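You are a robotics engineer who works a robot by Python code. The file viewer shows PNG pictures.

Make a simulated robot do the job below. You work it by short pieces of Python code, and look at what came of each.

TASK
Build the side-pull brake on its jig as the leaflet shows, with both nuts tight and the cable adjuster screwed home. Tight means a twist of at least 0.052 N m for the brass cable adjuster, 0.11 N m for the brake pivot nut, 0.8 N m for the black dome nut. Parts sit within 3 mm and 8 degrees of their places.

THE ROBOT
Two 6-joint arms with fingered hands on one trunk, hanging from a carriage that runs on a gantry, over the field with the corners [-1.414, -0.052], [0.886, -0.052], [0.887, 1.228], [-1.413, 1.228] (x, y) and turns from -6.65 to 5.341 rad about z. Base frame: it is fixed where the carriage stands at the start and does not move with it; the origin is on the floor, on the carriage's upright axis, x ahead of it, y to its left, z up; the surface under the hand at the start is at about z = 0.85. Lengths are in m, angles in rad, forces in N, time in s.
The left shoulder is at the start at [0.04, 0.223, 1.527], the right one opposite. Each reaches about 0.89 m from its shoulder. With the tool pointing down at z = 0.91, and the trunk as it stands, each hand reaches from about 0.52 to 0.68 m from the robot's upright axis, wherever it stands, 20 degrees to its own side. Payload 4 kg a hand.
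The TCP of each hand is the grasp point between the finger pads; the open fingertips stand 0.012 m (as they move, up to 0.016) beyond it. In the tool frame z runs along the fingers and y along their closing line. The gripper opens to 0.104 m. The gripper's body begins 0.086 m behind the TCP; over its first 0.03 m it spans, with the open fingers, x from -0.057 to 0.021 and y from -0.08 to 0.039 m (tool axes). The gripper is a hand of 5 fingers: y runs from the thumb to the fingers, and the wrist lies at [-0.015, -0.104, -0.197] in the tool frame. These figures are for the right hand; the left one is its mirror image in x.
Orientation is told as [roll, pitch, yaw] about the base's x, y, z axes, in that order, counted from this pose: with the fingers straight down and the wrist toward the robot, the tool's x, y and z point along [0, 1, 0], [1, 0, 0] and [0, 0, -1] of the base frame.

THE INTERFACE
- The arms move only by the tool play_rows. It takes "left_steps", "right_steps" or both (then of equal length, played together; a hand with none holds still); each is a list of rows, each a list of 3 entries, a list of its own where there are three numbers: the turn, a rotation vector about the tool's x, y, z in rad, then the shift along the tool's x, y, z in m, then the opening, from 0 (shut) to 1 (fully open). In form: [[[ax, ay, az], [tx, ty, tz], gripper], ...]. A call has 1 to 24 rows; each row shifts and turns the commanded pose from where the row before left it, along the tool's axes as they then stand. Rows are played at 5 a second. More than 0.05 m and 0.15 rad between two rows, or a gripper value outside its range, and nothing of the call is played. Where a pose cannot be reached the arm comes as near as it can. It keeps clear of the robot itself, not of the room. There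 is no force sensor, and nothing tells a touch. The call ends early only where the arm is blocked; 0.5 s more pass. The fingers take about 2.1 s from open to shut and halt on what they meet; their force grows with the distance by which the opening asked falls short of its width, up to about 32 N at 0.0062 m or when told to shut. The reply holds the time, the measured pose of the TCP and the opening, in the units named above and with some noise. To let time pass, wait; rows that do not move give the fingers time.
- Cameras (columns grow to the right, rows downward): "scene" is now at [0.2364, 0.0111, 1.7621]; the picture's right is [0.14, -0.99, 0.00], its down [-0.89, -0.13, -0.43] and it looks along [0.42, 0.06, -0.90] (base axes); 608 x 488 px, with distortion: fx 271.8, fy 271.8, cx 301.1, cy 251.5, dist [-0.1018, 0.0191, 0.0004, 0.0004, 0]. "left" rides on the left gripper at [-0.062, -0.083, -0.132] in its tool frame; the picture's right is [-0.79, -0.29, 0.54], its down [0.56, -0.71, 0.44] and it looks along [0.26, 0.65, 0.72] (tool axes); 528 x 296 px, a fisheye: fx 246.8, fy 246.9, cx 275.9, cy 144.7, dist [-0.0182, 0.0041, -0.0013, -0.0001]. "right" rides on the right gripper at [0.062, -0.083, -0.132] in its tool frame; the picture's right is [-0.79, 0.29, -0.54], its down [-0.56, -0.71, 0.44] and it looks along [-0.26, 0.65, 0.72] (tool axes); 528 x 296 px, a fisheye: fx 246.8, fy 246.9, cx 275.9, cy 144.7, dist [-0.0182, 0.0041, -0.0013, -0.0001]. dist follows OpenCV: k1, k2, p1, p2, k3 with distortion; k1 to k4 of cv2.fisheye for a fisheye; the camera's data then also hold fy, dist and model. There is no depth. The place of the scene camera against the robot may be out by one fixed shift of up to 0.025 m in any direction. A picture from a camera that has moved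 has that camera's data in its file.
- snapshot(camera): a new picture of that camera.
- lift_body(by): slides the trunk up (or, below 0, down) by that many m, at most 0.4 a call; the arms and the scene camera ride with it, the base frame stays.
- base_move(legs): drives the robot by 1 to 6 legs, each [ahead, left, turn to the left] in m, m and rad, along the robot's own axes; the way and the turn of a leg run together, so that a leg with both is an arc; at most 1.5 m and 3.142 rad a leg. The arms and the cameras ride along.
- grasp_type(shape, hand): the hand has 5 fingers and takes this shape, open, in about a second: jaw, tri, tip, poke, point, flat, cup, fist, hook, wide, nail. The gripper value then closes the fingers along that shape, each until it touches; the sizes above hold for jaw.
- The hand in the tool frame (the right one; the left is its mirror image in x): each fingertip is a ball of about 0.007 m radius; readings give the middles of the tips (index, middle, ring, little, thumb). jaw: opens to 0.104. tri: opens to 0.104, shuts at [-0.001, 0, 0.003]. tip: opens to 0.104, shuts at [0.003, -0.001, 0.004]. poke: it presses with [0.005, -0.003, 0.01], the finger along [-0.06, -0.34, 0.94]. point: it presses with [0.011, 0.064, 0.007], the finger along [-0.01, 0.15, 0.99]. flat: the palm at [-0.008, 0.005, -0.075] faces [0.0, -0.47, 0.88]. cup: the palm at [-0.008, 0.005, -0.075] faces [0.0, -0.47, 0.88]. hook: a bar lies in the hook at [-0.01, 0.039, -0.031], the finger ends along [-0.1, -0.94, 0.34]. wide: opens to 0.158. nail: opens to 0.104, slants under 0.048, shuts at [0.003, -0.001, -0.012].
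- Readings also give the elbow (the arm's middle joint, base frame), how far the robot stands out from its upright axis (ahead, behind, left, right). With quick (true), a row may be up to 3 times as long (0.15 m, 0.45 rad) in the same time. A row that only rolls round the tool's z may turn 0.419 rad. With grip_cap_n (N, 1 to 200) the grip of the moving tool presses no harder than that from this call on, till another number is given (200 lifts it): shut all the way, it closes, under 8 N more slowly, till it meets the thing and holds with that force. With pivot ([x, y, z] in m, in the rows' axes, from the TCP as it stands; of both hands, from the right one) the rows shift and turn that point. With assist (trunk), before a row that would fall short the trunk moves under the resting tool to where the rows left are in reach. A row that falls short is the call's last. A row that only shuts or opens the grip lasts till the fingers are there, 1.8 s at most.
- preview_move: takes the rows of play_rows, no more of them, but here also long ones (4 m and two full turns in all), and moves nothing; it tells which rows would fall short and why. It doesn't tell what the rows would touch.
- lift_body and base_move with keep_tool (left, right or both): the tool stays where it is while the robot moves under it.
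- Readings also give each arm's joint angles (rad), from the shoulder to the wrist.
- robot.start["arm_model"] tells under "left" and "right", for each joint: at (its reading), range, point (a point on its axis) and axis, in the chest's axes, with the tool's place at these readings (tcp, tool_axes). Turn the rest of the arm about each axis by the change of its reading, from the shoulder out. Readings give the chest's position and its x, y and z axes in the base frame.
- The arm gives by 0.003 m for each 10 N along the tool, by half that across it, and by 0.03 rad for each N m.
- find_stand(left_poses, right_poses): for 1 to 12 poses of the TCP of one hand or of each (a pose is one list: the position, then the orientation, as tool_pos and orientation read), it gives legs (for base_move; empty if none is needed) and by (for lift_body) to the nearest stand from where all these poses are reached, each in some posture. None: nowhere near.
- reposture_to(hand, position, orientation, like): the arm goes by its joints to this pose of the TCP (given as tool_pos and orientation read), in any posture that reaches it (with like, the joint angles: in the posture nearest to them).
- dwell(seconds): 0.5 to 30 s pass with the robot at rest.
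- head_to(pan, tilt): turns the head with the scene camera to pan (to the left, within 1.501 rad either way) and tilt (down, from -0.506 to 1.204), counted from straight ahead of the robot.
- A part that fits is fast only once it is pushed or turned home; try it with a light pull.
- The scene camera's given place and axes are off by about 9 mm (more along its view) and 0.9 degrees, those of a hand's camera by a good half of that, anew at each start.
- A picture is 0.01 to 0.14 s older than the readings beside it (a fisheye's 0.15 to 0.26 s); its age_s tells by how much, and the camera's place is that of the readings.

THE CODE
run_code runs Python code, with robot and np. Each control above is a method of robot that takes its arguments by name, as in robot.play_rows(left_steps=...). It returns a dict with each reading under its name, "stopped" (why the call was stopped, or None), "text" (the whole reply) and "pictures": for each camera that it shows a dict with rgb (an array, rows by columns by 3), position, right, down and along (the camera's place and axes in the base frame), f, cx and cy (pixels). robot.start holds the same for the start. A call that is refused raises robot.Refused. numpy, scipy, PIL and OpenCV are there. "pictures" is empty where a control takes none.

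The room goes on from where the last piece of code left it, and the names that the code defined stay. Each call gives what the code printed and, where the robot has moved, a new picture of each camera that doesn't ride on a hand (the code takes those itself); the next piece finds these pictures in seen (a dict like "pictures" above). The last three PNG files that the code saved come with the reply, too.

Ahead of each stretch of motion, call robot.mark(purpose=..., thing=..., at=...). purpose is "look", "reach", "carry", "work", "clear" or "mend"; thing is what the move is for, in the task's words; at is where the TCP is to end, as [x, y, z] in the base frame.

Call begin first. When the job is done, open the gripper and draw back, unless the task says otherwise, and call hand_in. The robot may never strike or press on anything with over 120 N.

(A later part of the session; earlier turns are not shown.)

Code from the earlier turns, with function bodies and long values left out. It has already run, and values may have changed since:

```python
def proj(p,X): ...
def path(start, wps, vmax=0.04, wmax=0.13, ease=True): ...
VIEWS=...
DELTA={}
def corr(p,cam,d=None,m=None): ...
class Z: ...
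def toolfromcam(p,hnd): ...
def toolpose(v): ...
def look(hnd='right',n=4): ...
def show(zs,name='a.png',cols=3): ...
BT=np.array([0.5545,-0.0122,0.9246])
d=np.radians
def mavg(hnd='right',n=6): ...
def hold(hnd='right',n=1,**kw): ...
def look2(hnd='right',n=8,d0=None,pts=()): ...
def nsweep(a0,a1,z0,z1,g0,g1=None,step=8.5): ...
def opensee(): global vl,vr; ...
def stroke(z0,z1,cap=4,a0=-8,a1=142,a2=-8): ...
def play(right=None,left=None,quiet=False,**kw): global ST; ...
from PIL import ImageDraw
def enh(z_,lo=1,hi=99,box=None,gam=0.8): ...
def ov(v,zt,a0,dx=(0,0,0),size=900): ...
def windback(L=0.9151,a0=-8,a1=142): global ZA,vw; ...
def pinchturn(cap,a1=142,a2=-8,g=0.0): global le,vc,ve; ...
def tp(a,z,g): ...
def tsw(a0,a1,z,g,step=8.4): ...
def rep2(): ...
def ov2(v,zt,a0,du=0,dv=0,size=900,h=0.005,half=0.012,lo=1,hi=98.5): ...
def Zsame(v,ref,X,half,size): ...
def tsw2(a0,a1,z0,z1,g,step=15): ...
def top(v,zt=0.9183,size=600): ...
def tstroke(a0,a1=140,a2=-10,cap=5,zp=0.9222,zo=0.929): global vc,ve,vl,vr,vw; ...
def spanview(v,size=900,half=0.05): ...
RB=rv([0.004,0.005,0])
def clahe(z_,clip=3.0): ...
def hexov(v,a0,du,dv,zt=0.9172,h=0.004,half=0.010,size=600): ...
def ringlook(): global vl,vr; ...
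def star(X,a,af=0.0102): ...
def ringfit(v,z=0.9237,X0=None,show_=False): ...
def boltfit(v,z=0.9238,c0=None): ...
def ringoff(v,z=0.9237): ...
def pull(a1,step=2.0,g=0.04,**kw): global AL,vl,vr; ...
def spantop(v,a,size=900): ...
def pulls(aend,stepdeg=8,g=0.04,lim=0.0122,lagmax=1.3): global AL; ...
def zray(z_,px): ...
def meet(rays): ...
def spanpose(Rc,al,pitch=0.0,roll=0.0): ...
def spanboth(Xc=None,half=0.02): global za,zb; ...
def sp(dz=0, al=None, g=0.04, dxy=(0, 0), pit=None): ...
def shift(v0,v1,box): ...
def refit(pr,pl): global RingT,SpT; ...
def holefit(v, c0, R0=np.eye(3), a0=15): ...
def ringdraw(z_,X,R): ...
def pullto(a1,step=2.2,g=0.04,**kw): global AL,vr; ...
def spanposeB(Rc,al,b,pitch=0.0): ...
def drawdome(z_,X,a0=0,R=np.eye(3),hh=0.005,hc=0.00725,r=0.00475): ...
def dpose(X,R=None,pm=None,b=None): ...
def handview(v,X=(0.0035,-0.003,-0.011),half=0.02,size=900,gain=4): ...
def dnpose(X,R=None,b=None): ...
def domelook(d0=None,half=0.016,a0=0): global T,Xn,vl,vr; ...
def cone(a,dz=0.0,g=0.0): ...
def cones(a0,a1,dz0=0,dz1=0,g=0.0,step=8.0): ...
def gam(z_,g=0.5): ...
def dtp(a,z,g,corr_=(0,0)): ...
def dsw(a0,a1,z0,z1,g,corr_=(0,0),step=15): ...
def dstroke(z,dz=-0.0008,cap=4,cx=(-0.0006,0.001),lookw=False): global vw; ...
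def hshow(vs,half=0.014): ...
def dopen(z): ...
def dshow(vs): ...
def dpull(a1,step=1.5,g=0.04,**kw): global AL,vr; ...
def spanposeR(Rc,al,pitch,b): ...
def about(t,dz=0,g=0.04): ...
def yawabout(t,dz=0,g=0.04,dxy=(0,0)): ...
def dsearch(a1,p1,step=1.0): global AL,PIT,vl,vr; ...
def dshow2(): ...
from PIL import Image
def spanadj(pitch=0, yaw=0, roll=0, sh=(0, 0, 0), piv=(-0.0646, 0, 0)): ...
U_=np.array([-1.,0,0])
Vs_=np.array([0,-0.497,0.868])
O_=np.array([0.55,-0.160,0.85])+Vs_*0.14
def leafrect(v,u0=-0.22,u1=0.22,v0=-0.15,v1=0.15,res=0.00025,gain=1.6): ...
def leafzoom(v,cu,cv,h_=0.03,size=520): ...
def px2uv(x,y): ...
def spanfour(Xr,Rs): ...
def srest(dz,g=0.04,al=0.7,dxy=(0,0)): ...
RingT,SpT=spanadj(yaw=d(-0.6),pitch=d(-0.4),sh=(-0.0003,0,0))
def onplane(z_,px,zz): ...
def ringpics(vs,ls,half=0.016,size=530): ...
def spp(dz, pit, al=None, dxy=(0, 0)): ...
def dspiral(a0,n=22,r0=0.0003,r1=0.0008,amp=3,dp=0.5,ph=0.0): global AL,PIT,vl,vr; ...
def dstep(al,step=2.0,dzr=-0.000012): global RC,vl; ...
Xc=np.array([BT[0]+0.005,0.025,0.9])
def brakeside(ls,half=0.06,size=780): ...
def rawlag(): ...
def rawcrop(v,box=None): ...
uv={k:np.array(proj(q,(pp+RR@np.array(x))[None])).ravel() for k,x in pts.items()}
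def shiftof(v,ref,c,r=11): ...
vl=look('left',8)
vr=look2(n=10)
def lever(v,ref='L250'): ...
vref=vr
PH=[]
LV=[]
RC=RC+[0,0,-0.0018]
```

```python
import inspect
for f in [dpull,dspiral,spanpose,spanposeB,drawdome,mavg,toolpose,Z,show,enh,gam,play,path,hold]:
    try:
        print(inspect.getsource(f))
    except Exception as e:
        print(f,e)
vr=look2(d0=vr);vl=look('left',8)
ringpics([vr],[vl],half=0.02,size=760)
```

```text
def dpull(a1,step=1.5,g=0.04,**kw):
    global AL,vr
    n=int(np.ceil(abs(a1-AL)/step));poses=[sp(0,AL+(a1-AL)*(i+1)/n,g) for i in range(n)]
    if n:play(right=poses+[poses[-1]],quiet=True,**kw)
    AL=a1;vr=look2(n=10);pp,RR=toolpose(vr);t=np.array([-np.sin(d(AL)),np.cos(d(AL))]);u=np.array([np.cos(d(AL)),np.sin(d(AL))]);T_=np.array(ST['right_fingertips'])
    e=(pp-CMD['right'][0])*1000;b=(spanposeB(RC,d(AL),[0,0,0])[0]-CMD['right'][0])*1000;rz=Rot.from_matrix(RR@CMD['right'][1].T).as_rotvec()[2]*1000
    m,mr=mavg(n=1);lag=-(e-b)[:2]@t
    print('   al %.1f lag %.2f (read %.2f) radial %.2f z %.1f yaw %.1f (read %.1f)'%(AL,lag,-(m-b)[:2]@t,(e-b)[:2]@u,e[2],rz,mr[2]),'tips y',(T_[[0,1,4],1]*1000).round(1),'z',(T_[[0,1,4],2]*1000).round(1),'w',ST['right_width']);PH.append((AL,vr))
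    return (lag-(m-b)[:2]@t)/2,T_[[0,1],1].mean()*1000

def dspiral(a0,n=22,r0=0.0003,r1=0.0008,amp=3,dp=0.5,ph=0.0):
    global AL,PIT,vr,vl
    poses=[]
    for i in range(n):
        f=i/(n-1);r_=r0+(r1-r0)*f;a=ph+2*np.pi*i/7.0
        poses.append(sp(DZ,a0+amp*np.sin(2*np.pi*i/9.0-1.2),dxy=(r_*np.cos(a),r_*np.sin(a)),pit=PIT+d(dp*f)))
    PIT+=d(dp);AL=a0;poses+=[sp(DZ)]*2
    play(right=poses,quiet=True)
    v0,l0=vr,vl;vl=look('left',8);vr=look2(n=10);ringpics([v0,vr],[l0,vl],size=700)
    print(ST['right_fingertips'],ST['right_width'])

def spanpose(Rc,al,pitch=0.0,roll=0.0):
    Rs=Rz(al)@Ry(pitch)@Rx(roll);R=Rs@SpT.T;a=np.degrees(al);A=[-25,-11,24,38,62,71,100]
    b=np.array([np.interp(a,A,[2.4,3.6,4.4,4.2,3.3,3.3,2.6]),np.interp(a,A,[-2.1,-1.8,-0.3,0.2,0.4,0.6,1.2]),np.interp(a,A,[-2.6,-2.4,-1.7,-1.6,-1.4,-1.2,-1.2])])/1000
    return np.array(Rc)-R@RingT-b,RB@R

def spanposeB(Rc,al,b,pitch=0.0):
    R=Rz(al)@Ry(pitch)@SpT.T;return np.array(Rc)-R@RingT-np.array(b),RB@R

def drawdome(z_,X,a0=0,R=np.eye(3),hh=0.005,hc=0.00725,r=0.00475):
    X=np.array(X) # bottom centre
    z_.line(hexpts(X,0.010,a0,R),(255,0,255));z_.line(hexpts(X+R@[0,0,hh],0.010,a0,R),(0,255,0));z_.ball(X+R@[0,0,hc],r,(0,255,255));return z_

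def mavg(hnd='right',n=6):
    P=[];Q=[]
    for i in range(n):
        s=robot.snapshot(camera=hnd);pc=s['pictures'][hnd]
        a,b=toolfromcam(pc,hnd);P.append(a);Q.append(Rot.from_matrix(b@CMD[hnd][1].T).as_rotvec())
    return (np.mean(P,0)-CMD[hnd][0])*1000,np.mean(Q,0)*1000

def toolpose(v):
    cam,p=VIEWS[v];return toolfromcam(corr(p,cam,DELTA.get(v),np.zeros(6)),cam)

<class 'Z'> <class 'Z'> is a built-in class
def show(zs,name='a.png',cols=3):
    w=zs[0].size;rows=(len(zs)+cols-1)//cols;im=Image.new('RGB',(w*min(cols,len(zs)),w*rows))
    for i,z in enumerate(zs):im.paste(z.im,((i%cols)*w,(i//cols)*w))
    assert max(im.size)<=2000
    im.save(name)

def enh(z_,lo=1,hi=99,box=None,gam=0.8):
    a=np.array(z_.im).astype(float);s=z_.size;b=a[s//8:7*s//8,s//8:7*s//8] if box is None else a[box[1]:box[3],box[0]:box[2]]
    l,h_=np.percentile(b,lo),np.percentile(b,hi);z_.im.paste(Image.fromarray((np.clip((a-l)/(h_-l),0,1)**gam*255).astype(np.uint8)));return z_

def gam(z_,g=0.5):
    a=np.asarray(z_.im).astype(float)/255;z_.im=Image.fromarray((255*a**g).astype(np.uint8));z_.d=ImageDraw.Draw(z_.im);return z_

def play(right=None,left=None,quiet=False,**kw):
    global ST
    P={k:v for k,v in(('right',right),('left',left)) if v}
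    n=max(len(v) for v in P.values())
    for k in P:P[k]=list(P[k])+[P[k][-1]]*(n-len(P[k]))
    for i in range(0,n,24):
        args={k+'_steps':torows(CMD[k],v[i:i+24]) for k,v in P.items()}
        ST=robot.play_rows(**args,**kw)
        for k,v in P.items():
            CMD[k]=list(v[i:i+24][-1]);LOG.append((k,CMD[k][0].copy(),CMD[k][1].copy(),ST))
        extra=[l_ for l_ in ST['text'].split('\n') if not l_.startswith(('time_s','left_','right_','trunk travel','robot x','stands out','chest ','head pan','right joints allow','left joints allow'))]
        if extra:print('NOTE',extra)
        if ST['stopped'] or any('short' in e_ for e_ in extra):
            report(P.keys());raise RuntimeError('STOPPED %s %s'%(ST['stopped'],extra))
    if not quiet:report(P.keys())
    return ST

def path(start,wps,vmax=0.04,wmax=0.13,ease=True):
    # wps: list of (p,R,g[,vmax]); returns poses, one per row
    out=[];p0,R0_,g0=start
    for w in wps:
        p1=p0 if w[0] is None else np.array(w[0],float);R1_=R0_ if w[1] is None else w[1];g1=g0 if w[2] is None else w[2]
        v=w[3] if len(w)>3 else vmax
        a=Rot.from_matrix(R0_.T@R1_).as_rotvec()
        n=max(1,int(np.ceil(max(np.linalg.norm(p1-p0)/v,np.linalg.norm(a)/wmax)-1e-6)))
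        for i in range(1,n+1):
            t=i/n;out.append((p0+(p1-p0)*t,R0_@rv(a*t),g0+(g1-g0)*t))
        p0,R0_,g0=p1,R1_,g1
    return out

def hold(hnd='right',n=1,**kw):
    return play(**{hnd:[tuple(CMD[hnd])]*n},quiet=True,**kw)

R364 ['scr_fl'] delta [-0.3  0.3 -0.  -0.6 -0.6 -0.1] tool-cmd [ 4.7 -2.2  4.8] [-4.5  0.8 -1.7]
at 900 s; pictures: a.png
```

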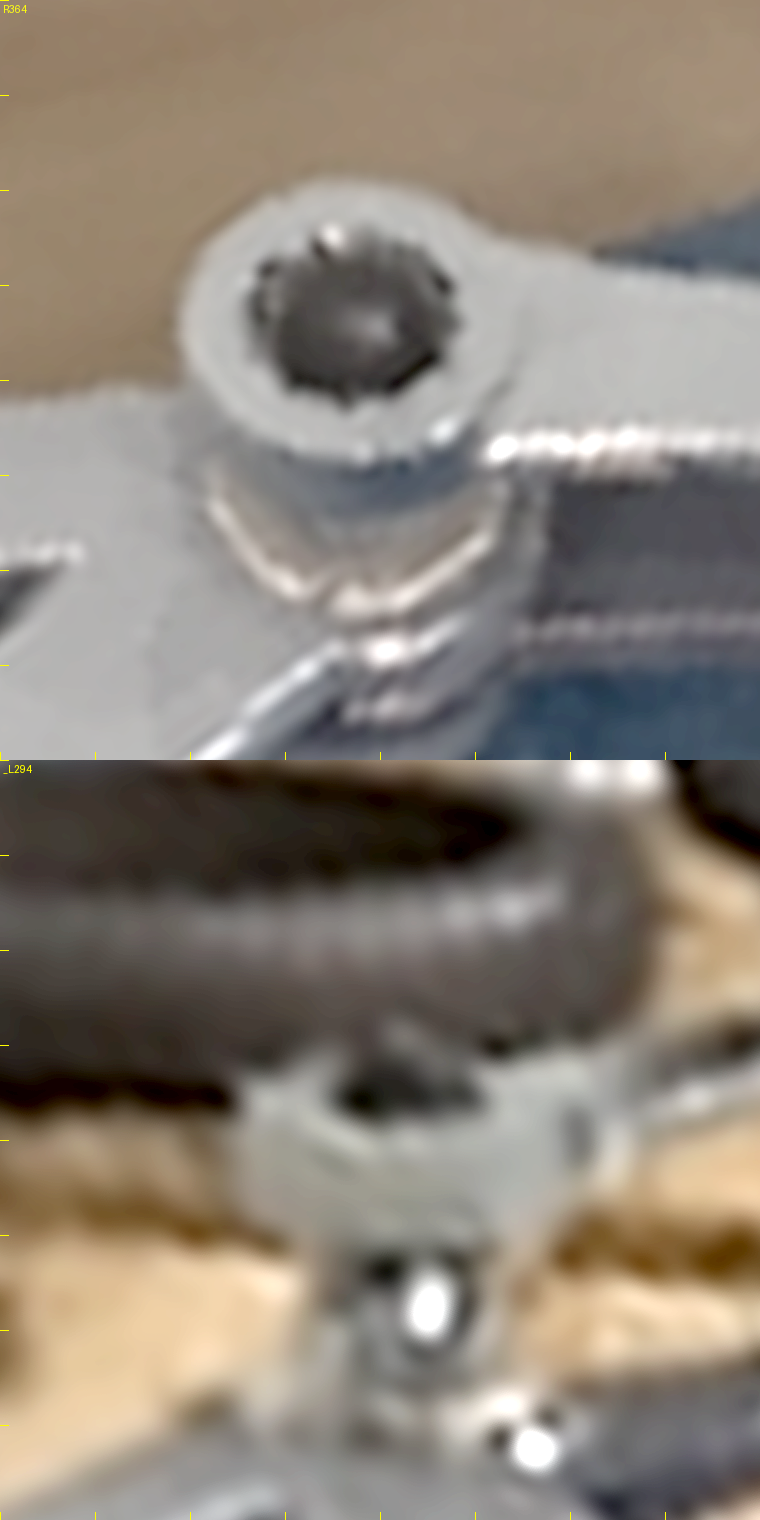

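```python
print(O_,U_,Vs_)
res=[]
for k,(cam,p) in VIEWS.items():
    if k.startswith('_'):continue
    try:
        q=corr(p,cam,DELTA[k]) if k in DELTA else p
        P=np.array([O_+u*U_+v*Vs_ for u,v in[(0,0),(0.01,0),(0,0.01),(-0.1,-0.05),(0.1,-0.05)]])
        if ((P-np.array(q['position']))@np.array(q['along'])).min()<0.02:continue
        u_=np.array(proj(q,P));H,W=np.array(p['rgb']).shape[:2]
        if (u_[0]<0).any() or u_[0,0]>W or u_[0,1]>H:continue
        a=abs(np.cross(u_[1]-u_[0],u_[2]-u_[0]));res.append((a,k))
    except Exception as e: pass
res.sort(reverse=True);print([(round(a),k) for a,k in res[:30]])
```

```text
[ 0.55   -0.2296  0.9715] [-1.  0.  0.] [ 0.    -0.497  0.868]
[(160, 'R88'), (148, 'R92b'), (148, 'R92'), (117, 'R99'), (117, 'R98'), (116, 'R97'), (112, 'R199'), (111, 'R100'), (111, 'R101'), (109, 'R3'), (106, 'R310'), (106, 'R96'), (105, 'R215'), (102, 'R209'), (102, 'R208'), (102, 'R218'), (101, 'L45'), (101, 'R306'), (101, 'L47'), (100, 'R216'), (100, 'R217'), (100, 'L46'), (99, 'R308'), (99, 'R309'), (98, 'R307'), (96, 'R83'), (94, 'R2'), (94, 'R305'), (93, 'R311'), (90, 'R84')]
at 900 s; pictures: none, as the robot has not moved
```

```python
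Image.fromarray(leafrect('R92',gain=1.3)).save('a.png')
Image.fromarray(leafrect('R3',gain=1.3)).save('b.png')
Image.fromarray(leafrect('L45',gain=1.3)).save('c.png')
```

```text
at 900 s; pictures: a.png, b.png, c.png
```

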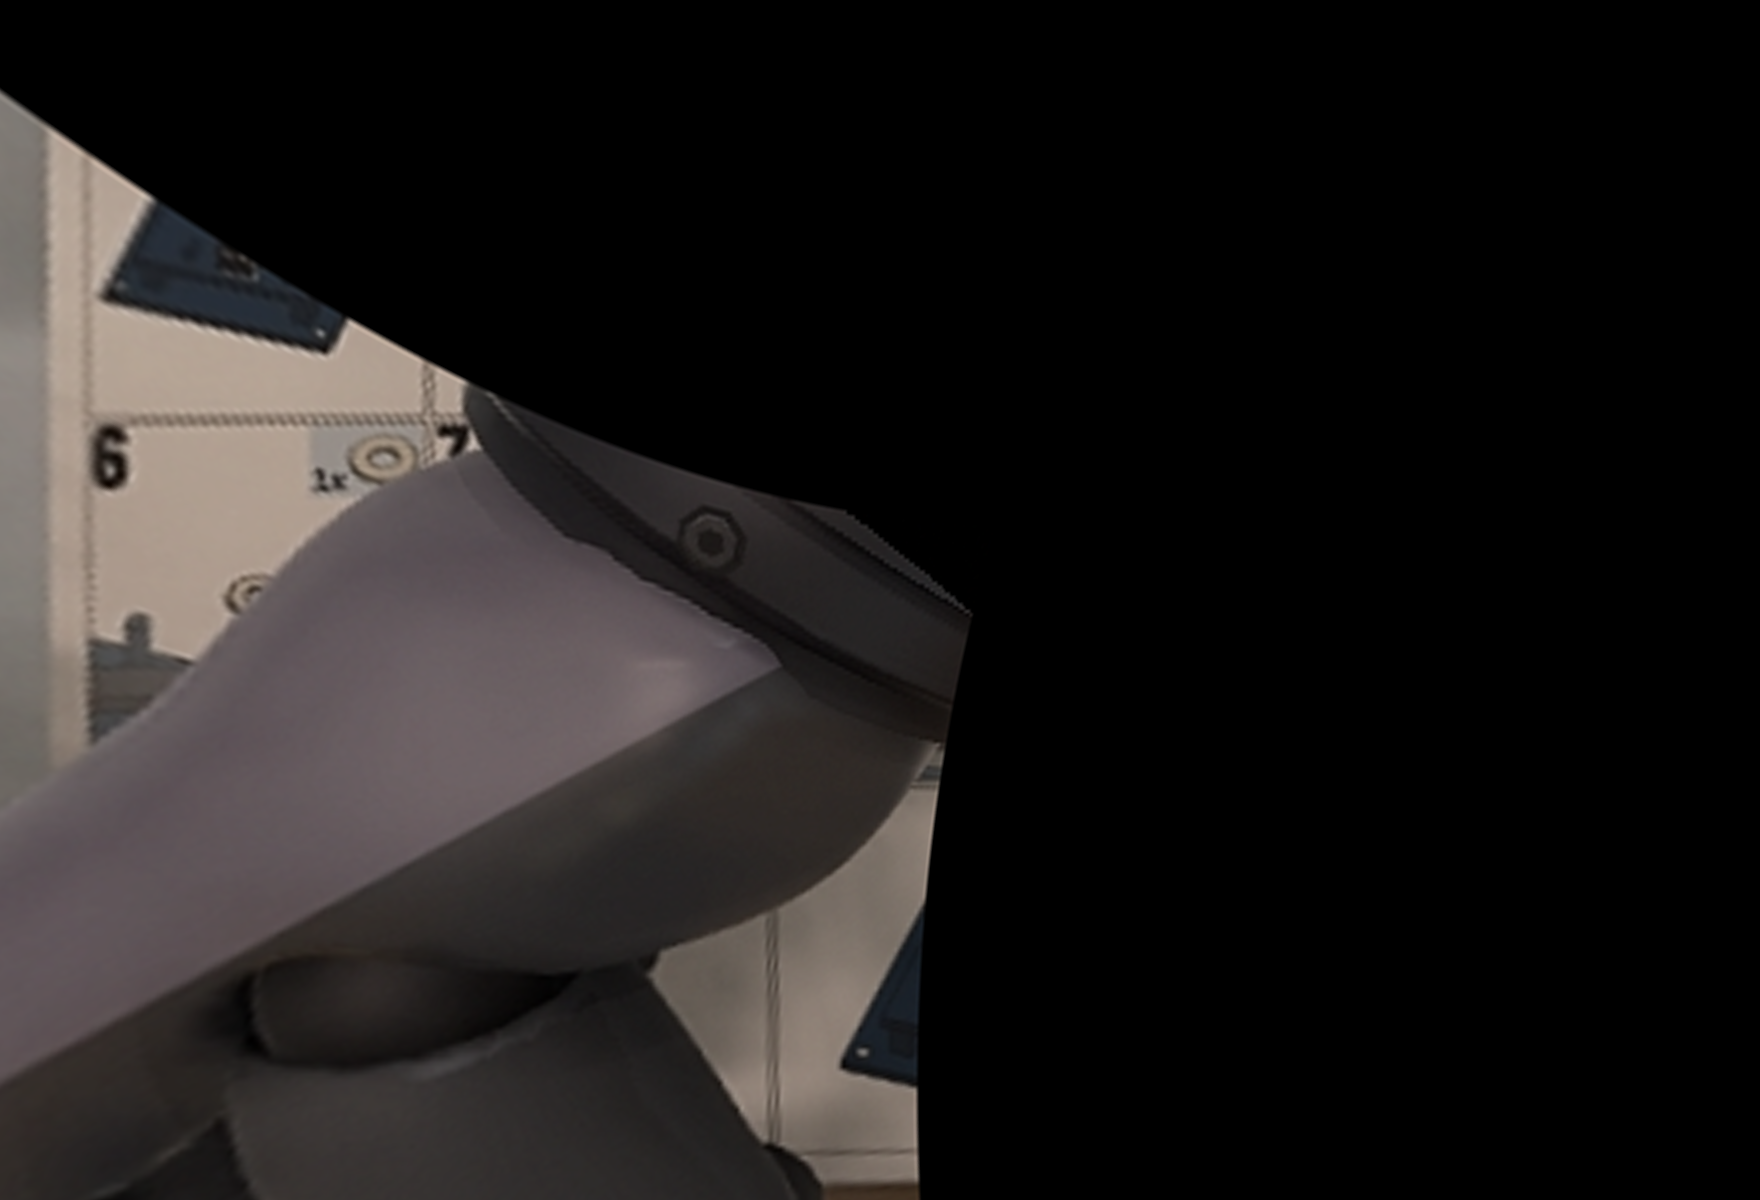

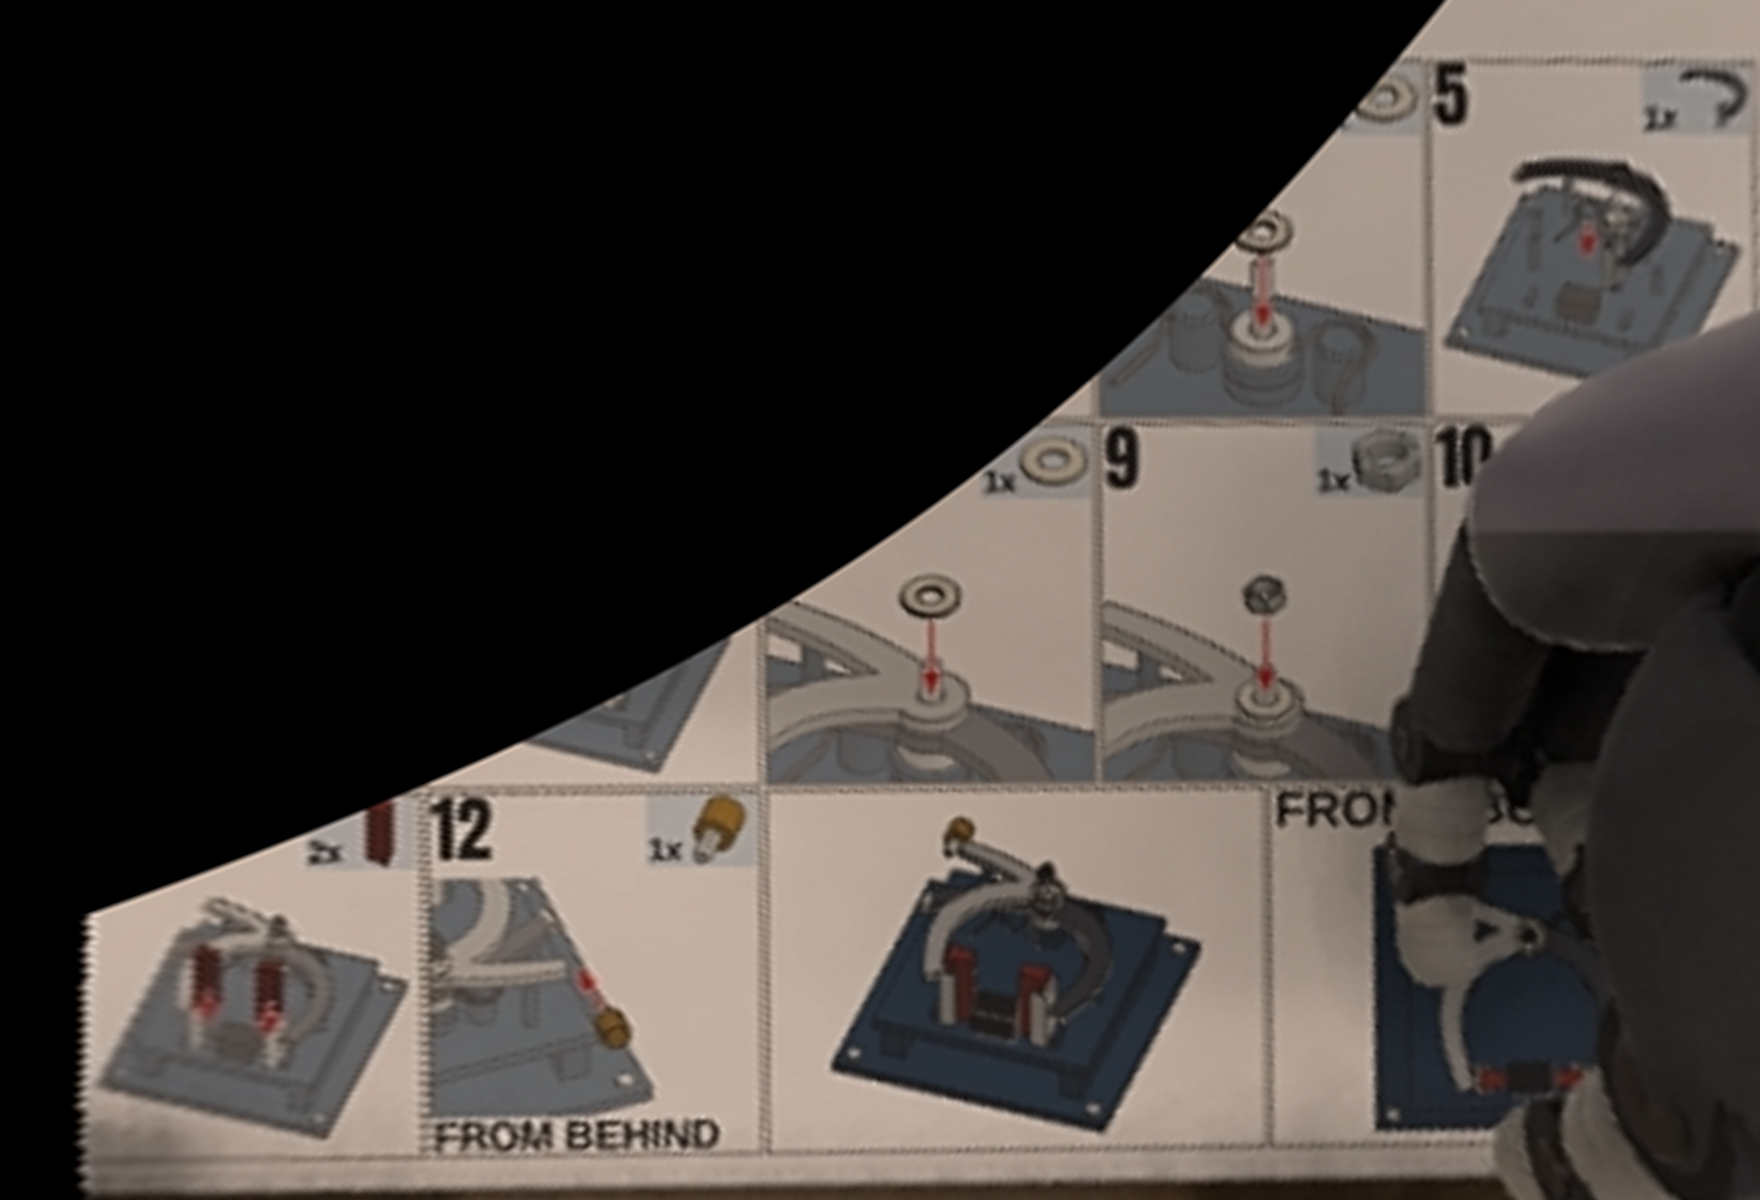

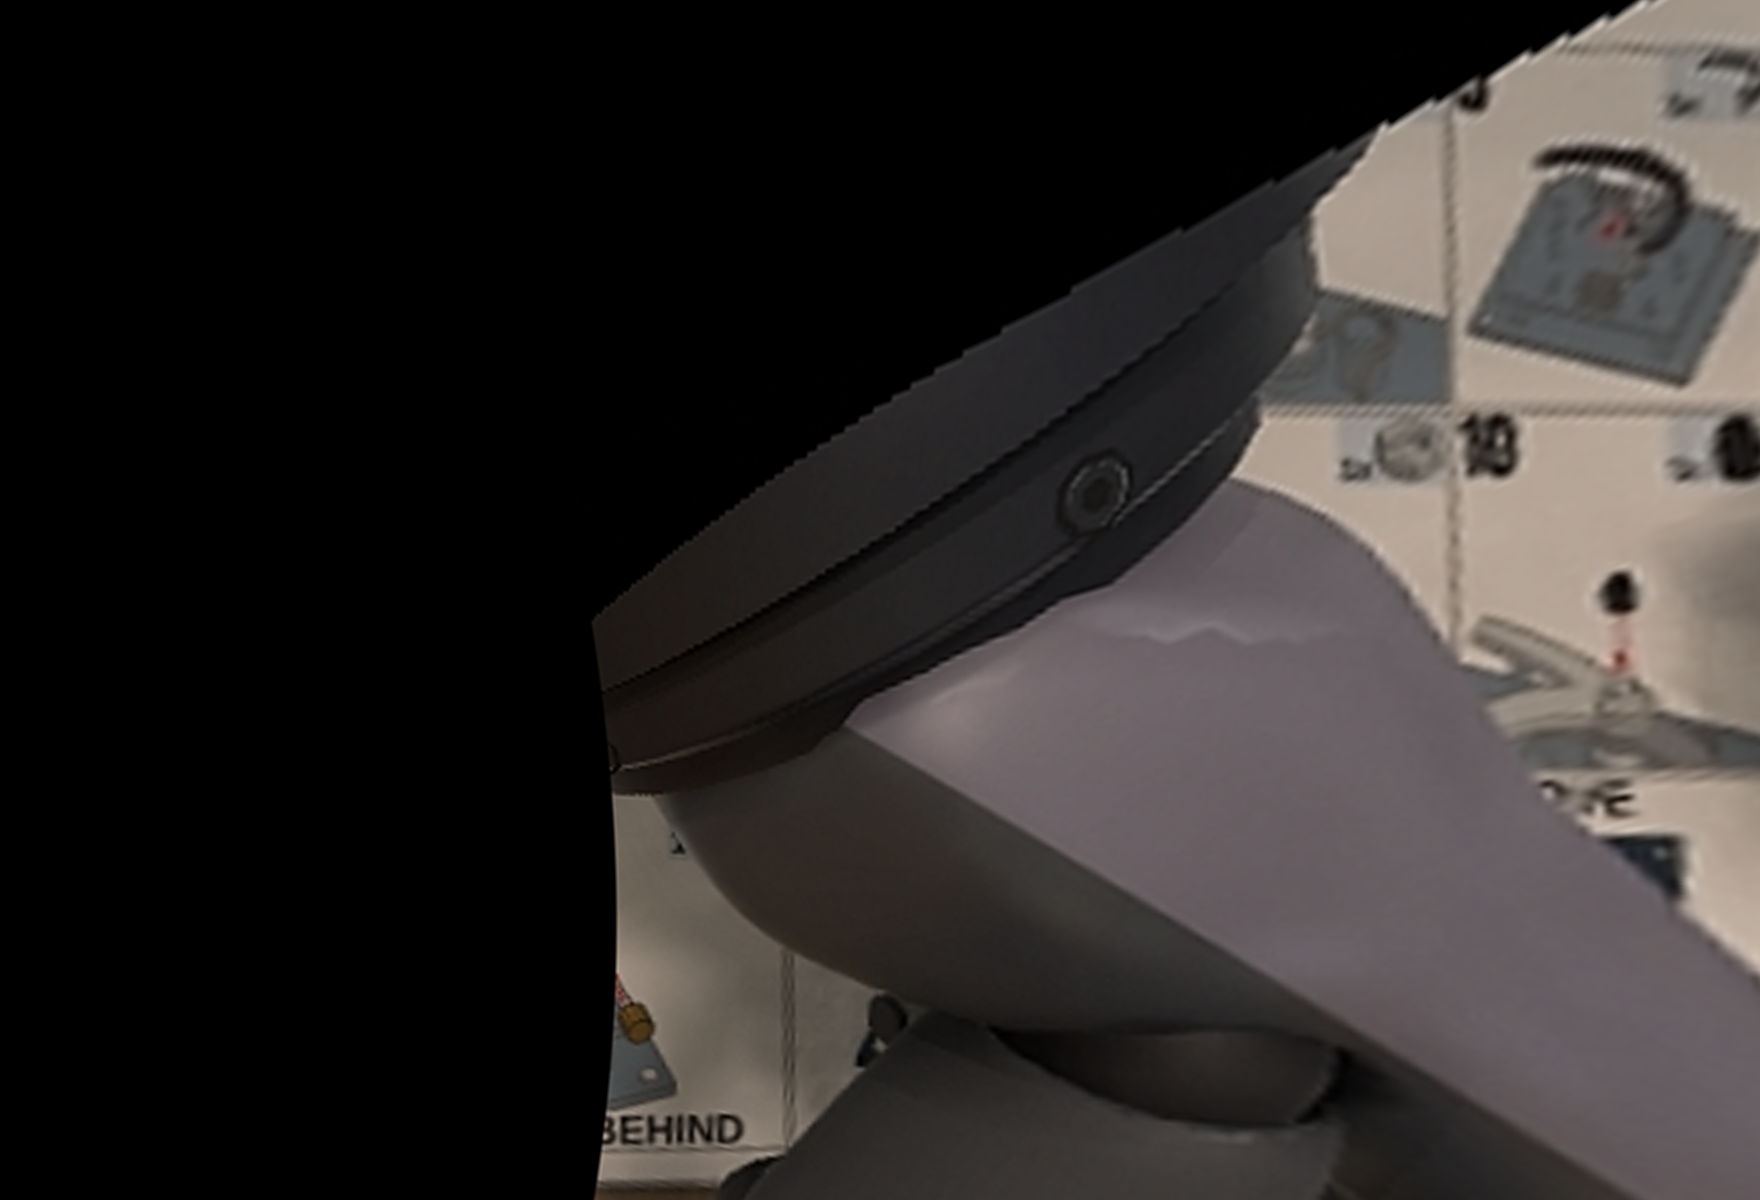

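```python
print(PH);print(LV)
def lab(z_,t):
    ImageDraw.Draw(z_.im).text((5,18),t,fill=(255,0,0));return z_
n=len(LV);sel=LV[-24:]
show([lab(gam(Zsame(v,'L140',BT+[0,0,-0.012],0.024,330),0.7),v) for v in sel],cols=6)
```

```text
[(-33, 'R361'), (-30, 'R362'), (-27, 'R363')]
['L291', 'L292', 'L293']
at 900 s; pictures: a.png
```

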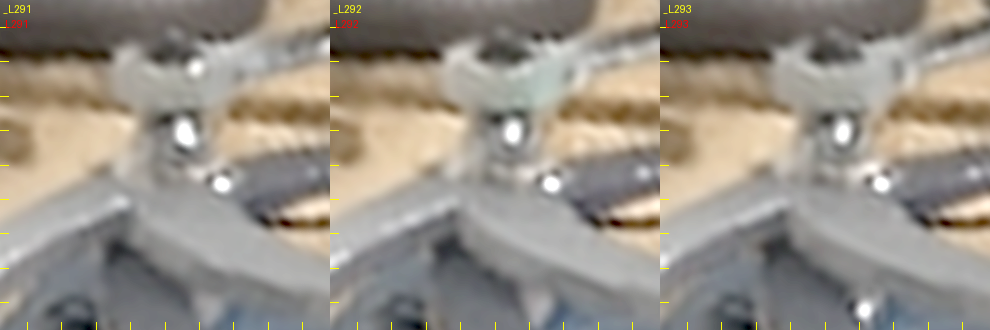

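```python
def alof(v):
    p=VIEWS[v][1];return p
print(VIEWS['L280'][1].keys())
rows=[]
for i in range(225,295):
    v='L%d'%i
    if v in VIEWS:
        p=VIEWS[v][1];rows.append((v,p.get('t',p.get('time'))))
print(rows)
print([(k,VIEWS[k][1].get('t',VIEWS[k][1].get('time')),round(np.degrees(np.arctan2(*(RB.T@VIEWS[k][1]['cmd'][1]@SpT)[[1,0],0])),0)) for k in ['R%d'%i for i in range(290,365)] if k in VIEWS])
```

```text
dict_keys(['position', 'right', 'down', 'along', 'f', 'cx', 'cy', 'fy', 'dist', 'model', 'age_s', 'rgb', 'g', 'tips', 'cmd', 'meas'])
[('L225', None), ('L226', None), ('L227', None), ('L228', None), ('L229', None), ('L230', None), ('L231', None), ('L232', None), ('L233', None), ('L234', None), ('L235', None), ('L236', None), ('L237', None), ('L238', None), ('L239', None), ('L240', None), ('L241', None), ('L242', None), ('L243', None), ('L244', None), ('L245', None), ('L246', None), ('L247', None), ('L248', None), ('L249', None), ('L250', None), ('L251', None), ('L252', None), ('L253', None), ('L254', None), ('L255', None), ('L256', None), ('L257', None), ('L258', None), ('L259', None), ('L260', None), ('L261', None), ('L262', None), ('L263', None), ('L264', None), ('L265', None), ('L266', None), ('L267', None), ('L268', None), ('L269', None), ('L270', None), ('L271', None), ('L272', None), ('L273', None), ('L274', None), ('L275', None), ('L276', None), ('L277', None), ('L278', None), ('L279', None), ('L280', None), ('L281', None), ('L282', None), ('L283', None), ('L284', None), ('L285', None), ('L286', None), ('L287', None), ('L288', None), ('L289', None), ('L290', None), ('L291', None), ('L292', None), ('L293', None), ('L294', None)]
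[('R290', None, np.float64(31.0)), ('R291', None, np.float64(28.0)), ('R292', None, np.float64(25.0)), ('R293', None, np.float64(25.0)), ('R294', None, np.float64(23.0)), ('R295', None, np.float64(20.0)), ('R296', None, np.float64(18.0)), ('R297', None, np.float64(20.0)), ('R298', None, np.float64(23.0)), ('R299', None, np.float64(23.0)), ('R300', None, np.float64(-10.0)), ('R301', None, np.float64(-5.0)), ('R302', None, np.float64(-7.0)), ('R303', None, np.float64(-7.0)), ('R304', None, np.float64(-7.0)), ('R305', None, np.float64(85.0)), ('R306', None, np.float64(88.0)), ('R307', None, np.float64(88.0)), ('R308', None, np.float64(88.0)), ('R309', None, np.float64(88.0)), ('R310', None, np.float64(94.0)), ('R311', None, np.float64(85.0)), ('R312', None, np.float64(66.0)), ('R313', None, np.float64(58.0)), ('R314', None, np.float64(52.0)), ('R315', None, np.float64(58.0)), ('R316', None, np.float64(58.0)), ('R317', None, np.float64(58.0)), ('R318', None, np.float64(58.0)), ('R319', None, np.float64(58.0)), ('R320', None, np.float64(52.0)), ('R321', None, np.float64(46.0)), ('R322', None, np.float64(40.0)), ('R323', None, np.float64(30.0)), ('R324', None, np.float64(20.0)), ('R325', None, np.float64(10.0)), ('R326', None, np.float64(-0.0)), ('R327', None, np.float64(-0.0)), ('R328', None, np.float64(-7.0)), ('R329', None, np.float64(-7.0)), ('R330', None, np.float64(-7.0)), ('R331', None, np.float64(-7.0)), ('R332', None, np.float64(-11.0)), ('R333', None, np.float64(-15.0)), ('R334', None, np.float64(-19.0)), ('R335', None, np.float64(-23.0)), ('R336', None, np.float64(-27.0)), ('R337', None, np.float64(-31.0)), ('R338', None, np.float64(-32.0)), ('R339', None, np.float64(-16.0)), ('R340', None, np.float64(-18.0)), ('R341', None, np.float64(-20.0)), ('R342', None, np.float64(-22.0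)), ('R343', None, np.float64(-24.0)), ('R344', None, np.float64(-26.0)), ('R345', None, np.float64(-28.0)), ('R346', None, np.float64(-31.0)), ('R347', None, np.float64(-34.0)), ('R348', None, np.float64(-37.0)), ('R349', None, np.float64(-40.0)), ('R350', None, np.float64(-43.0)), ('R351', None, np.float64(-46.0)), ('R352', None, np.float64(-43.0)), ('R353', None, np.float64(-41.0)), ('R354', None, np.float64(-39.0)), ('R355', None, np.float64(-36.0)), ('R356', None, np.float64(-33.0)), ('R357', None, np.float64(-35.0)), ('R358', None, np.float64(-37.0)), ('R359', None, np.float64(-39.0)), ('R360', None, np.float64(-41.0)), ('R361', None, np.float64(-33.0)), ('R362', None, np.float64(-30.0)), ('R363', None, np.float64(-27.0)), ('R364', None, np.float64(-27.0))]
at 900 s; pictures: none, as the robot has not moved
```

```python
sel=['L%d'%i for i in range(247,295)]
show([gam(Zsame(v,'L140',BT+[0,0,-0.008],0.016,240),0.7) for v in sel],cols=8)
```

```text
at 900 s; pictures: a.png
```

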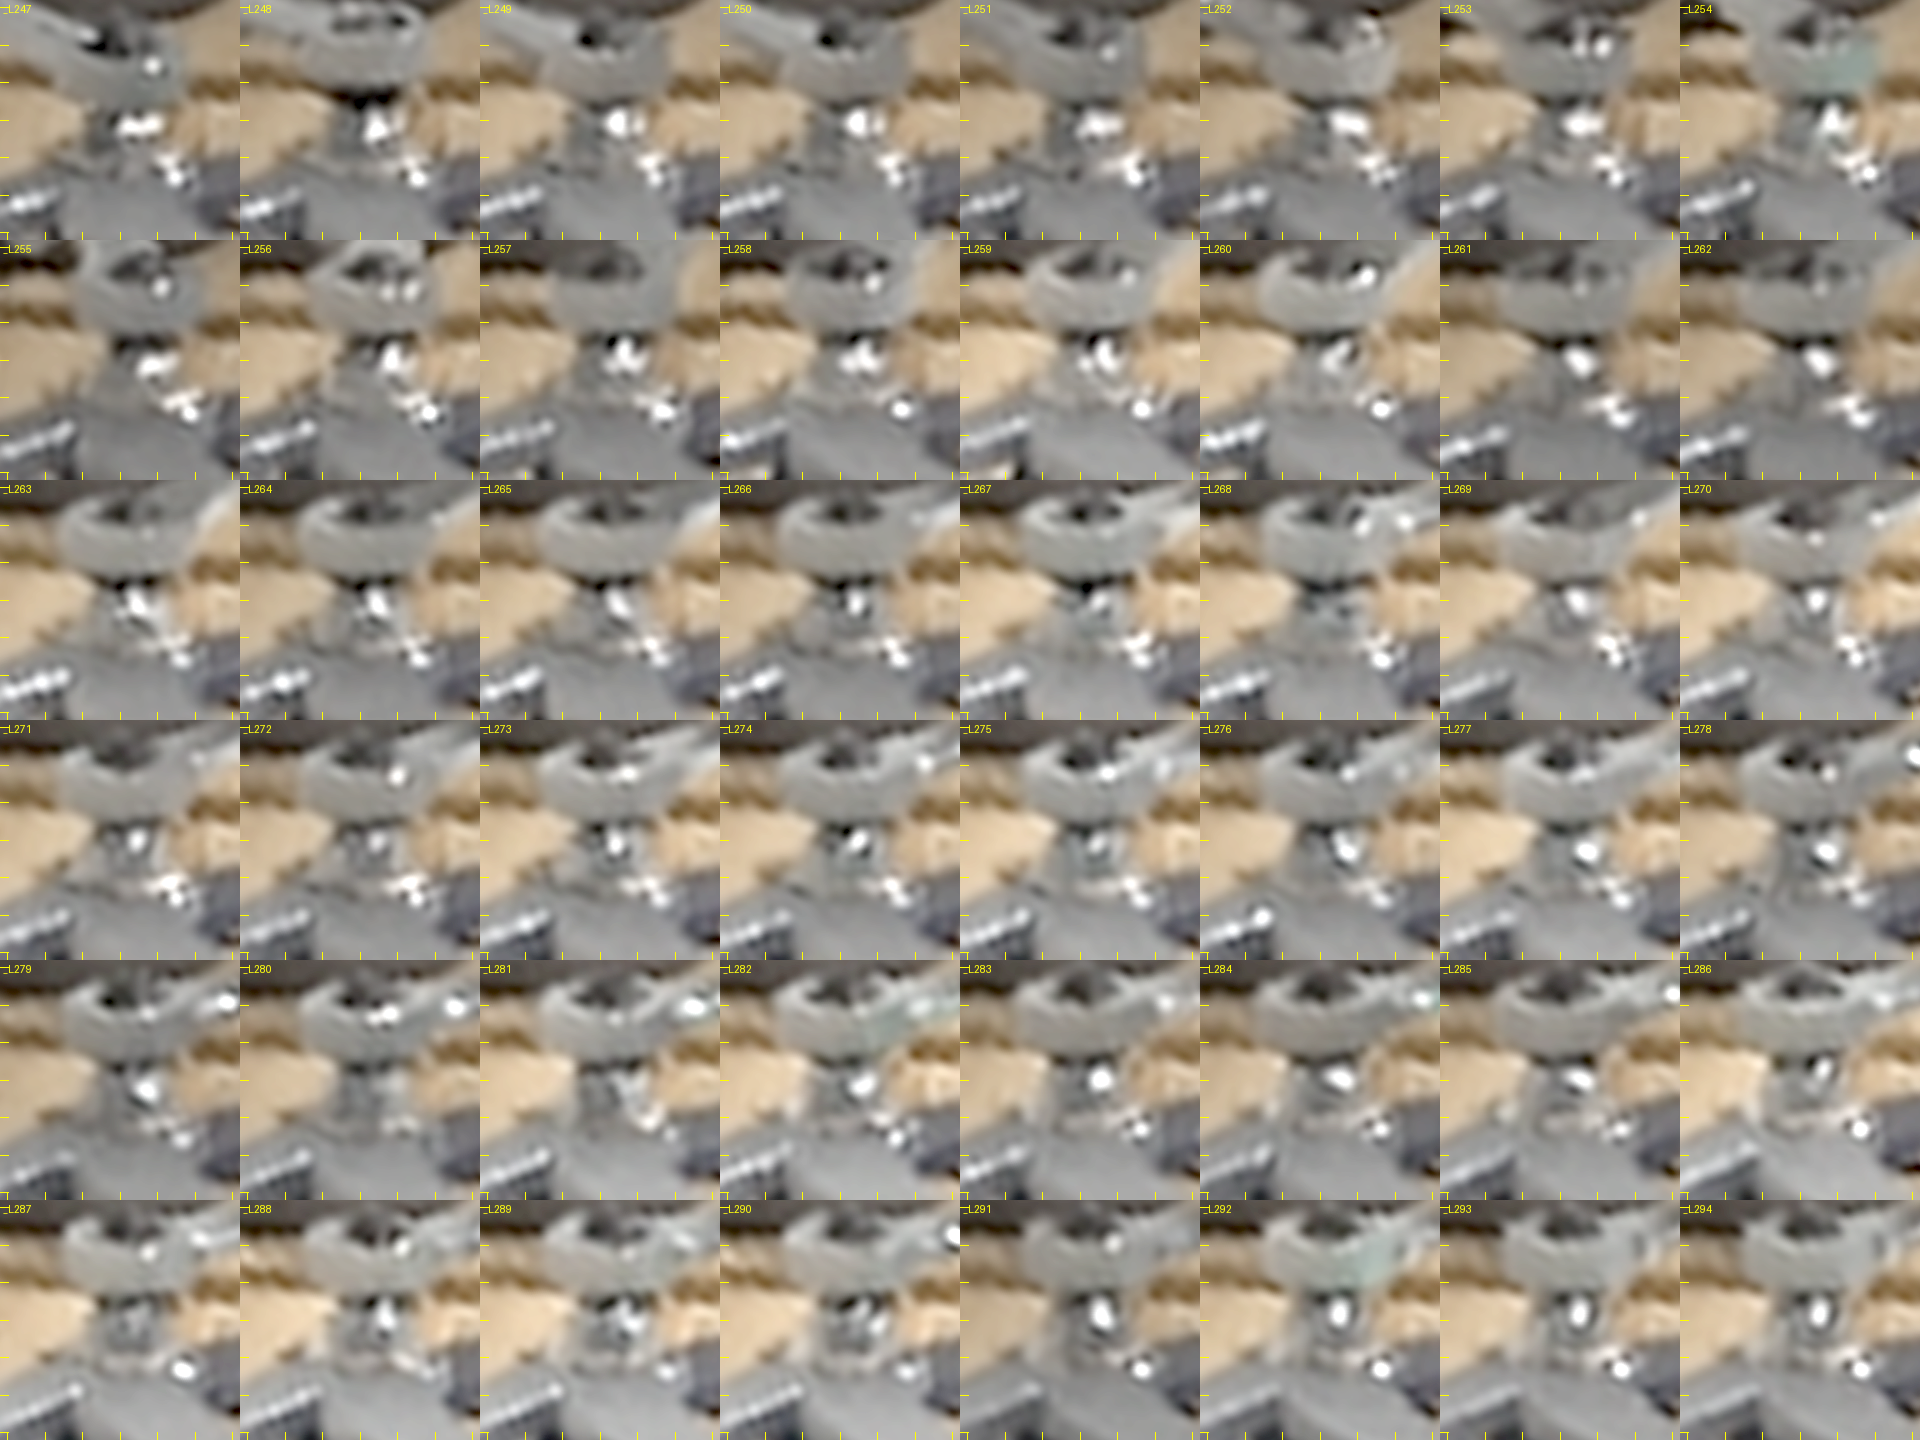

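```python
for i in list(range(312,365)):
    v='R%d'%i;p=VIEWS[v][1];pp,RR=toolpose(v);a,b=toolfromcam(p,'right')
    al=np.degrees(np.arctan2(*(RB.T@p['cmd'][1]@SpT)[[1,0],0]));t=np.array([-np.sin(d(al)),np.cos(d(al)),0]);u=np.array([np.cos(d(al)),np.sin(d(al)),0])
    e=(pp-p['cmd'][0])*1000;m=(a-p['cmd'][0])*1000;T_=np.array(p['tips'])
    print(v,round(al),'vis',e.round(1),'read',m.round(1),'ring',((pp+RR@RingT-BT)*1000).round(1),'tips y',(T_[[0,1,4],1]*1000).round(1),'z',(T_[[0,1,4],2]*1000).round(1))
print(RingT,SpT.round(3))
```

```text
R312 66 vis [4.7 1.7 2.5] read [4.5 0.4 4.2] ring [-2.9  0.6  0.8] tips y [12.1  8.5 -9.4] z [2.9 3.4 1.7]
R313 58 vis [5.1 1.3 2.4] read [4.5 1.4 2.5] ring [-2.6  0.3  0.1] tips y [10.5  9.1 -9.4] z [3.2 2.5 1.7]
R314 52 vis [4.5 1.7 2.3] read [3.9 1.1 3.1] ring [-3.5  1.6 -0.1] tips y [10.5  9.1 -9.4] z [3.2 2.5 1.7]
R315 58 vis [4.1 1.9 2.2] read [3.7 1.1 2.4] ring [-3.4  1.5 -1. ] tips y [12.4  9.5 -9.4] z [4.1 3.4 1.7]
R316 58 vis [4.6 0.9 1.5] read [6.2 0.3 1.8] ring [-2.9  0.5 -0.2] tips y [12.4  9.5 -9.4] z [4.1 3.4 1.7]
R317 58 vis [4.  1.5 2.5] read [3.5 0.8 2.4] ring [-3.1  1.8  2.7] tips y [12.4  9.5 -9.4] z [4.1 3.4 1.7]
R318 58 vis [4.5 1.7 2. ] read [4.5 1.5 2.2] ring [-2.7  2.   0.8] tips y [12.4  9.5 -9.4] z [4.1 3.4 1.7]
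R319 58 vis [4.5 1.7 2. ] read [4.5 1.5 2.2] ring [-2.7  2.   0.8] tips y [12.4  9.5 -9.4] z [4.1 3.4 1.7]
R320 52 vis [4.9 1.2 2.7] read [ 4.7 -0.2  3. ] ring [-2.7  1.7  1.5] tips y [11.   8.2 -9.4] z [4.5 2.9 1.7]
R321 46 vis [5.6 0.1 2. ] read [4.9 1.  2.9] ring [-2.3  0.8  1. ] tips y [11.   8.5 -9.4] z [4.5 2.4 1.7]
R322 40 vis [5.5 0.7 1.7] read [5.2 0.9 2. ] ring [-2.4  1.4  1. ] tips y [11.   8.5 -9.4] z [4.5 2.4 1.7]
R323 30 vis [ 6.6 -1.3  1.9] read [7.3 0.3 2. ] ring [-1.3 -0.6  0.7] tips y [12.4 10.  -9.4] z [4.  2.8 1.7]
R324 20 vis [ 6.9 -1.9  1.6] read [ 5.8 -1.3  2. ] ring [-0.9 -0.7  1. ] tips y [12.   9.5 -8. ] z [3.7 3.9 1.9]
R325 10 vis [ 7.  -2.3  2.1] read [ 7.5 -0.5  3.6] ring [-0.5 -0.5  1.4] tips y [12.   9.5 -8. ] z [3.7 3.9 1.9]
R326 0 vis [ 5.1 -0.9  2.2] read [ 6.5 -0.5  2.5] ring [-2.2  0.6  1.2] tips y [11.8  8.7 -9.2] z [2.7 3.7 1.7]
R327 0 vis [ 6.3 -0.8  1.3] read [ 6.2 -0.3  3. ] ring [-1.   0.9  4.8] tips y [ 11.8   8.3 -10.6] z [2.7 2.9 1.9]
R328 -7 vis [ 4.5 -0.2  1.7] read [6.4 0.3 2.7] ring [-3.1  1.1  1.6] tips y [ 11.8   9.1 -10.1] z [2.7 3.8 2.4]
R329 -7 vis [ 3.5 -0.   1.2] read [5.3 0.6 2.3] ring [-1.9 -0.2  1. ] tips y [ 11.8   9.1 -10.1] z [2.7 3.8 2.4]
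R330 -7 vis [ 3.2 -0.6  1.2] read [ 4.4 -0.1  1.9] ring [-0.5 -0.8  1. ] tips y [ 11.8   9.5 -10. ] z [2.7 3.  2.9]
R331 -7 vis [ 3.2 -0.6  1.2] read [ 4.4 -0.1  1.9] ring [-0.5 -0.8  1. ] tips y [ 11.8   9.5 -10. ] z [2.7 3.  2.9]
R332 -11 vis [3.3 0.  1.3] read [ 4.2 -0.1  1.4] ring [-0.2  0.4  1.1] tips y [11.8  9.5 -8.4] z [2.7 3.  2. ]
R333 -15 vis [ 3.4 -0.8  1.7] read [ 4.3 -0.1  2.1] ring [ 0.2 -0.6  1.3] tips y [11.8  9.5 -8.4] z [2.7 3.  2. ]
R334 -19 vis [2.9 0.3 1.4] read [4.7 1.2 2.5] ring [0.  0.7 0.9] tips y [11.8  9.  -8.4] z [2.7 4.1 2. ]
R335 -23 vis [ 2.3 -1.4  1.7] read [3.2 0.4 2.1] ring [-0.1 -0.7  1.4] tips y [10.9  9.  -8.4] z [4.9 4.1 2. ]
R336 -27 vis [ 1.9 -0.7  2.2] read [ 2.8 -0.4  3.4] ring [-0.3  0.   1.8] tips y [10.9  9.  -8.4] z [4.9 4.1 2. ]
R337 -31 vis [ 1.6 -2.7  2.2] read [ 3.5 -2.   2.7] ring [-0.4 -1.6  1.8] tips y [10.9  9.  -8.4] z [4.9 4.1 2. ]
R338 -32 vis [ 2.2 -2.5  2.2] read [ 2.8 -0.1  2.8] ring [-0.1 -1.9  1.6] tips y [10.9  9.  -8.4] z [4.9 4.1 2. ]
R339 -16 vis [ 3.  -0.8  3. ] read [4.2 1.2 2.9] ring [-0.1 -0.5  2.6] tips y [ 10.9   7.5 -10. ] z [4.9 3.  2.5]
R340 -18 vis [3.6 0.2 2.3] read [3.9 0.2 2.7] ring [0.7 0.8 2. ] tips y [ 10.9   7.5 -10. ] z [4.9 3.  2.5]
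R341 -20 vis [2.8 0.5 2.1] read [3.3 0.1 3.4] ring [0.1 1.  1.8] tips y [ 10.9   7.5 -10. ] z [4.9 3.  2.5]
R342 -22 vis [2.6 0.5 2.6] read [3.7 1.2 3.9] ring [0.2 1.2 2.3] tips y [ 10.9   7.5 -10. ] z [4.9 3.  2.5]
R343 -24 vis [ 2.7 -1.   3. ] read [2.7 0.5 4.4] ring [ 0.4 -0.2  2.6] tips y [ 10.9   8.9 -10. ] z [4.9 3.6 2.5]
R344 -26 vis [ 2.7 -1.1  2.3] read [ 3.8 -1.   3.4] ring [ 0.5 -0.3  2. ] tips y [ 10.9   8.9 -10. ] z [4.9 3.6 2.5]
R345 -28 vis [ 3.  -1.6  1.5] read [ 4.7 -0.2  1.7] ring [ 0.8 -1.   1.2] tips y [ 10.9   8.9 -10. ] z [4.9 3.6 2.5]
R346 -31 vis [ 2.3 -1.5  1.8] read [ 3.9 -0.4  2.8] ring [ 0.1 -0.9  1.5] tips y [10.9  8.9 -9.3] z [4.9 3.6 2.4]
R347 -34 vis [ 2.2 -2.2  2.7] read [ 3.9 -0.3  2.6] ring [-0.1 -1.8  2.6] tips y [10.9  8.5 -9.3] z [4.9 3.9 2.4]
R348 -37 vis [ 2.  -3.1  2.6] read [ 3.5 -1.5  2.8] ring [-0.2 -2.4  2.1] tips y [10.9  8.5 -9.3] z [4.9 3.9 2.4]
R349 -40 vis [ 2. -2.  2.] read [ 3.4 -3.3  2.8] ring [-0.2 -1.4  1.9] tips y [10.9  8.5 -9.3] z [4.9 3.9 2.4]
R350 -43 vis [ 2.3 -1.5  3.2] read [ 2.6 -2.3  3.7] ring [ 0.2 -0.8  3. ] tips y [10.9  8.5 -9.3] z [4.9 3.9 2.4]
R351 -46 vis [ 1.8 -2.8  1.9] read [ 2.8 -2.8  1.9] ring [-0.3 -2.   1.6] tips y [11.   9.2 -9.3] z [3.2 3.1 2.4]
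R352 -43 vis [ 2.4 -1.5  4.7] read [ 3.4 -0.8  4.3] ring [ 0.1 -1.   4.3] tips y [11.   9.2 -9.4] z [3.2 3.1 1.5]
R353 -41 vis [ 2.8 -2.1  2.6] read [ 3.2 -0.6  3.7] ring [ 0.4 -1.7  2.2] tips y [11.   9.2 -9.4] z [3.2 3.1 1.5]
R354 -39 vis [ 3.1 -2.5  2.3] read [ 3.7 -0.7  2.7] ring [ 0.7 -2.1  1.8] tips y [11.   9.2 -9.4] z [3.2 3.1 1.5]
R355 -36 vis [ 3.  -2.   2.5] read [ 3.5 -0.8  3.8] ring [ 0.6 -1.7  1.9] tips y [11.   9.2 -9.4] z [3.2 3.1 1.5]
R356 -33 vis [ 3.  -1.7  1.8] read [4.1 0.1 3.4] ring [ 0.5 -1.4  1.5] tips y [11.   8.3 -9.4] z [3.2 3.6 1.5]
R357 -35 vis [ 3.1 -3.3  2.3] read [ 4.  -2.3  3. ] ring [ 0.1 -1.8  1.8] tips y [11.   9.  -9.4] z [3.2 3.2 1.5]
R358 -37 vis [ 2.8 -2.5  2.2] read [ 3.4 -1.2  2.9] ring [-0.3 -1.   1.5] tips y [11.  9. -9.] z [3.2 3.2 2.9]
R359 -39 vis [ 2.5 -3.6  3.5] read [ 3.7 -2.6  4.8] ring [-0.5 -1.8  2.8] tips y [11.  9. -9.] z [3.2 3.2 2.9]
R360 -41 vis [ 2.4 -3.5  2.4] read [ 4.2 -2.1  2.2] ring [-0.6 -1.9  1.7] tips y [11.  9. -9.] z [3.2 3.2 2.9]
R361 -33 vis [ 3.1 -1.9  3. ] read [ 4.8 -0.4  4.1] ring [-0.1 -0.5  0.1] tips y [ 11.    9.  -10.3] z [3.2 3.2 2.4]
R362 -30 vis [ 4.1 -1.8  2.5] read [ 4.4 -1.1  3.4] ring [ 0.8 -0.4 -0.4] tips y [ 11.    9.  -10.3] z [3.2 3.2 2.4]
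R363 -27 vis [ 4.7 -2.2  4.8] read [ 5.3 -1.6  4.9] ring [ 1.4 -1.   1.9] tips y [ 11.    9.  -10.3] z [3.2 3.2 2.4]
R364 -27 vis [ 4.7 -2.2  4.8] read [ 5.3 -1.6  4.9] ring [ 1.3 -1.   1.9] tips y [ 11.    9.  -10.3] z [3.2 3.2 2.4]
[0.0659 0.0084 0.0047] [[ 0.992  0.123 -0.011]
 [ 0.123 -0.991  0.049]
 [-0.005 -0.05  -0.999]]
at 900 s; pictures: none, as the robot has not moved
```

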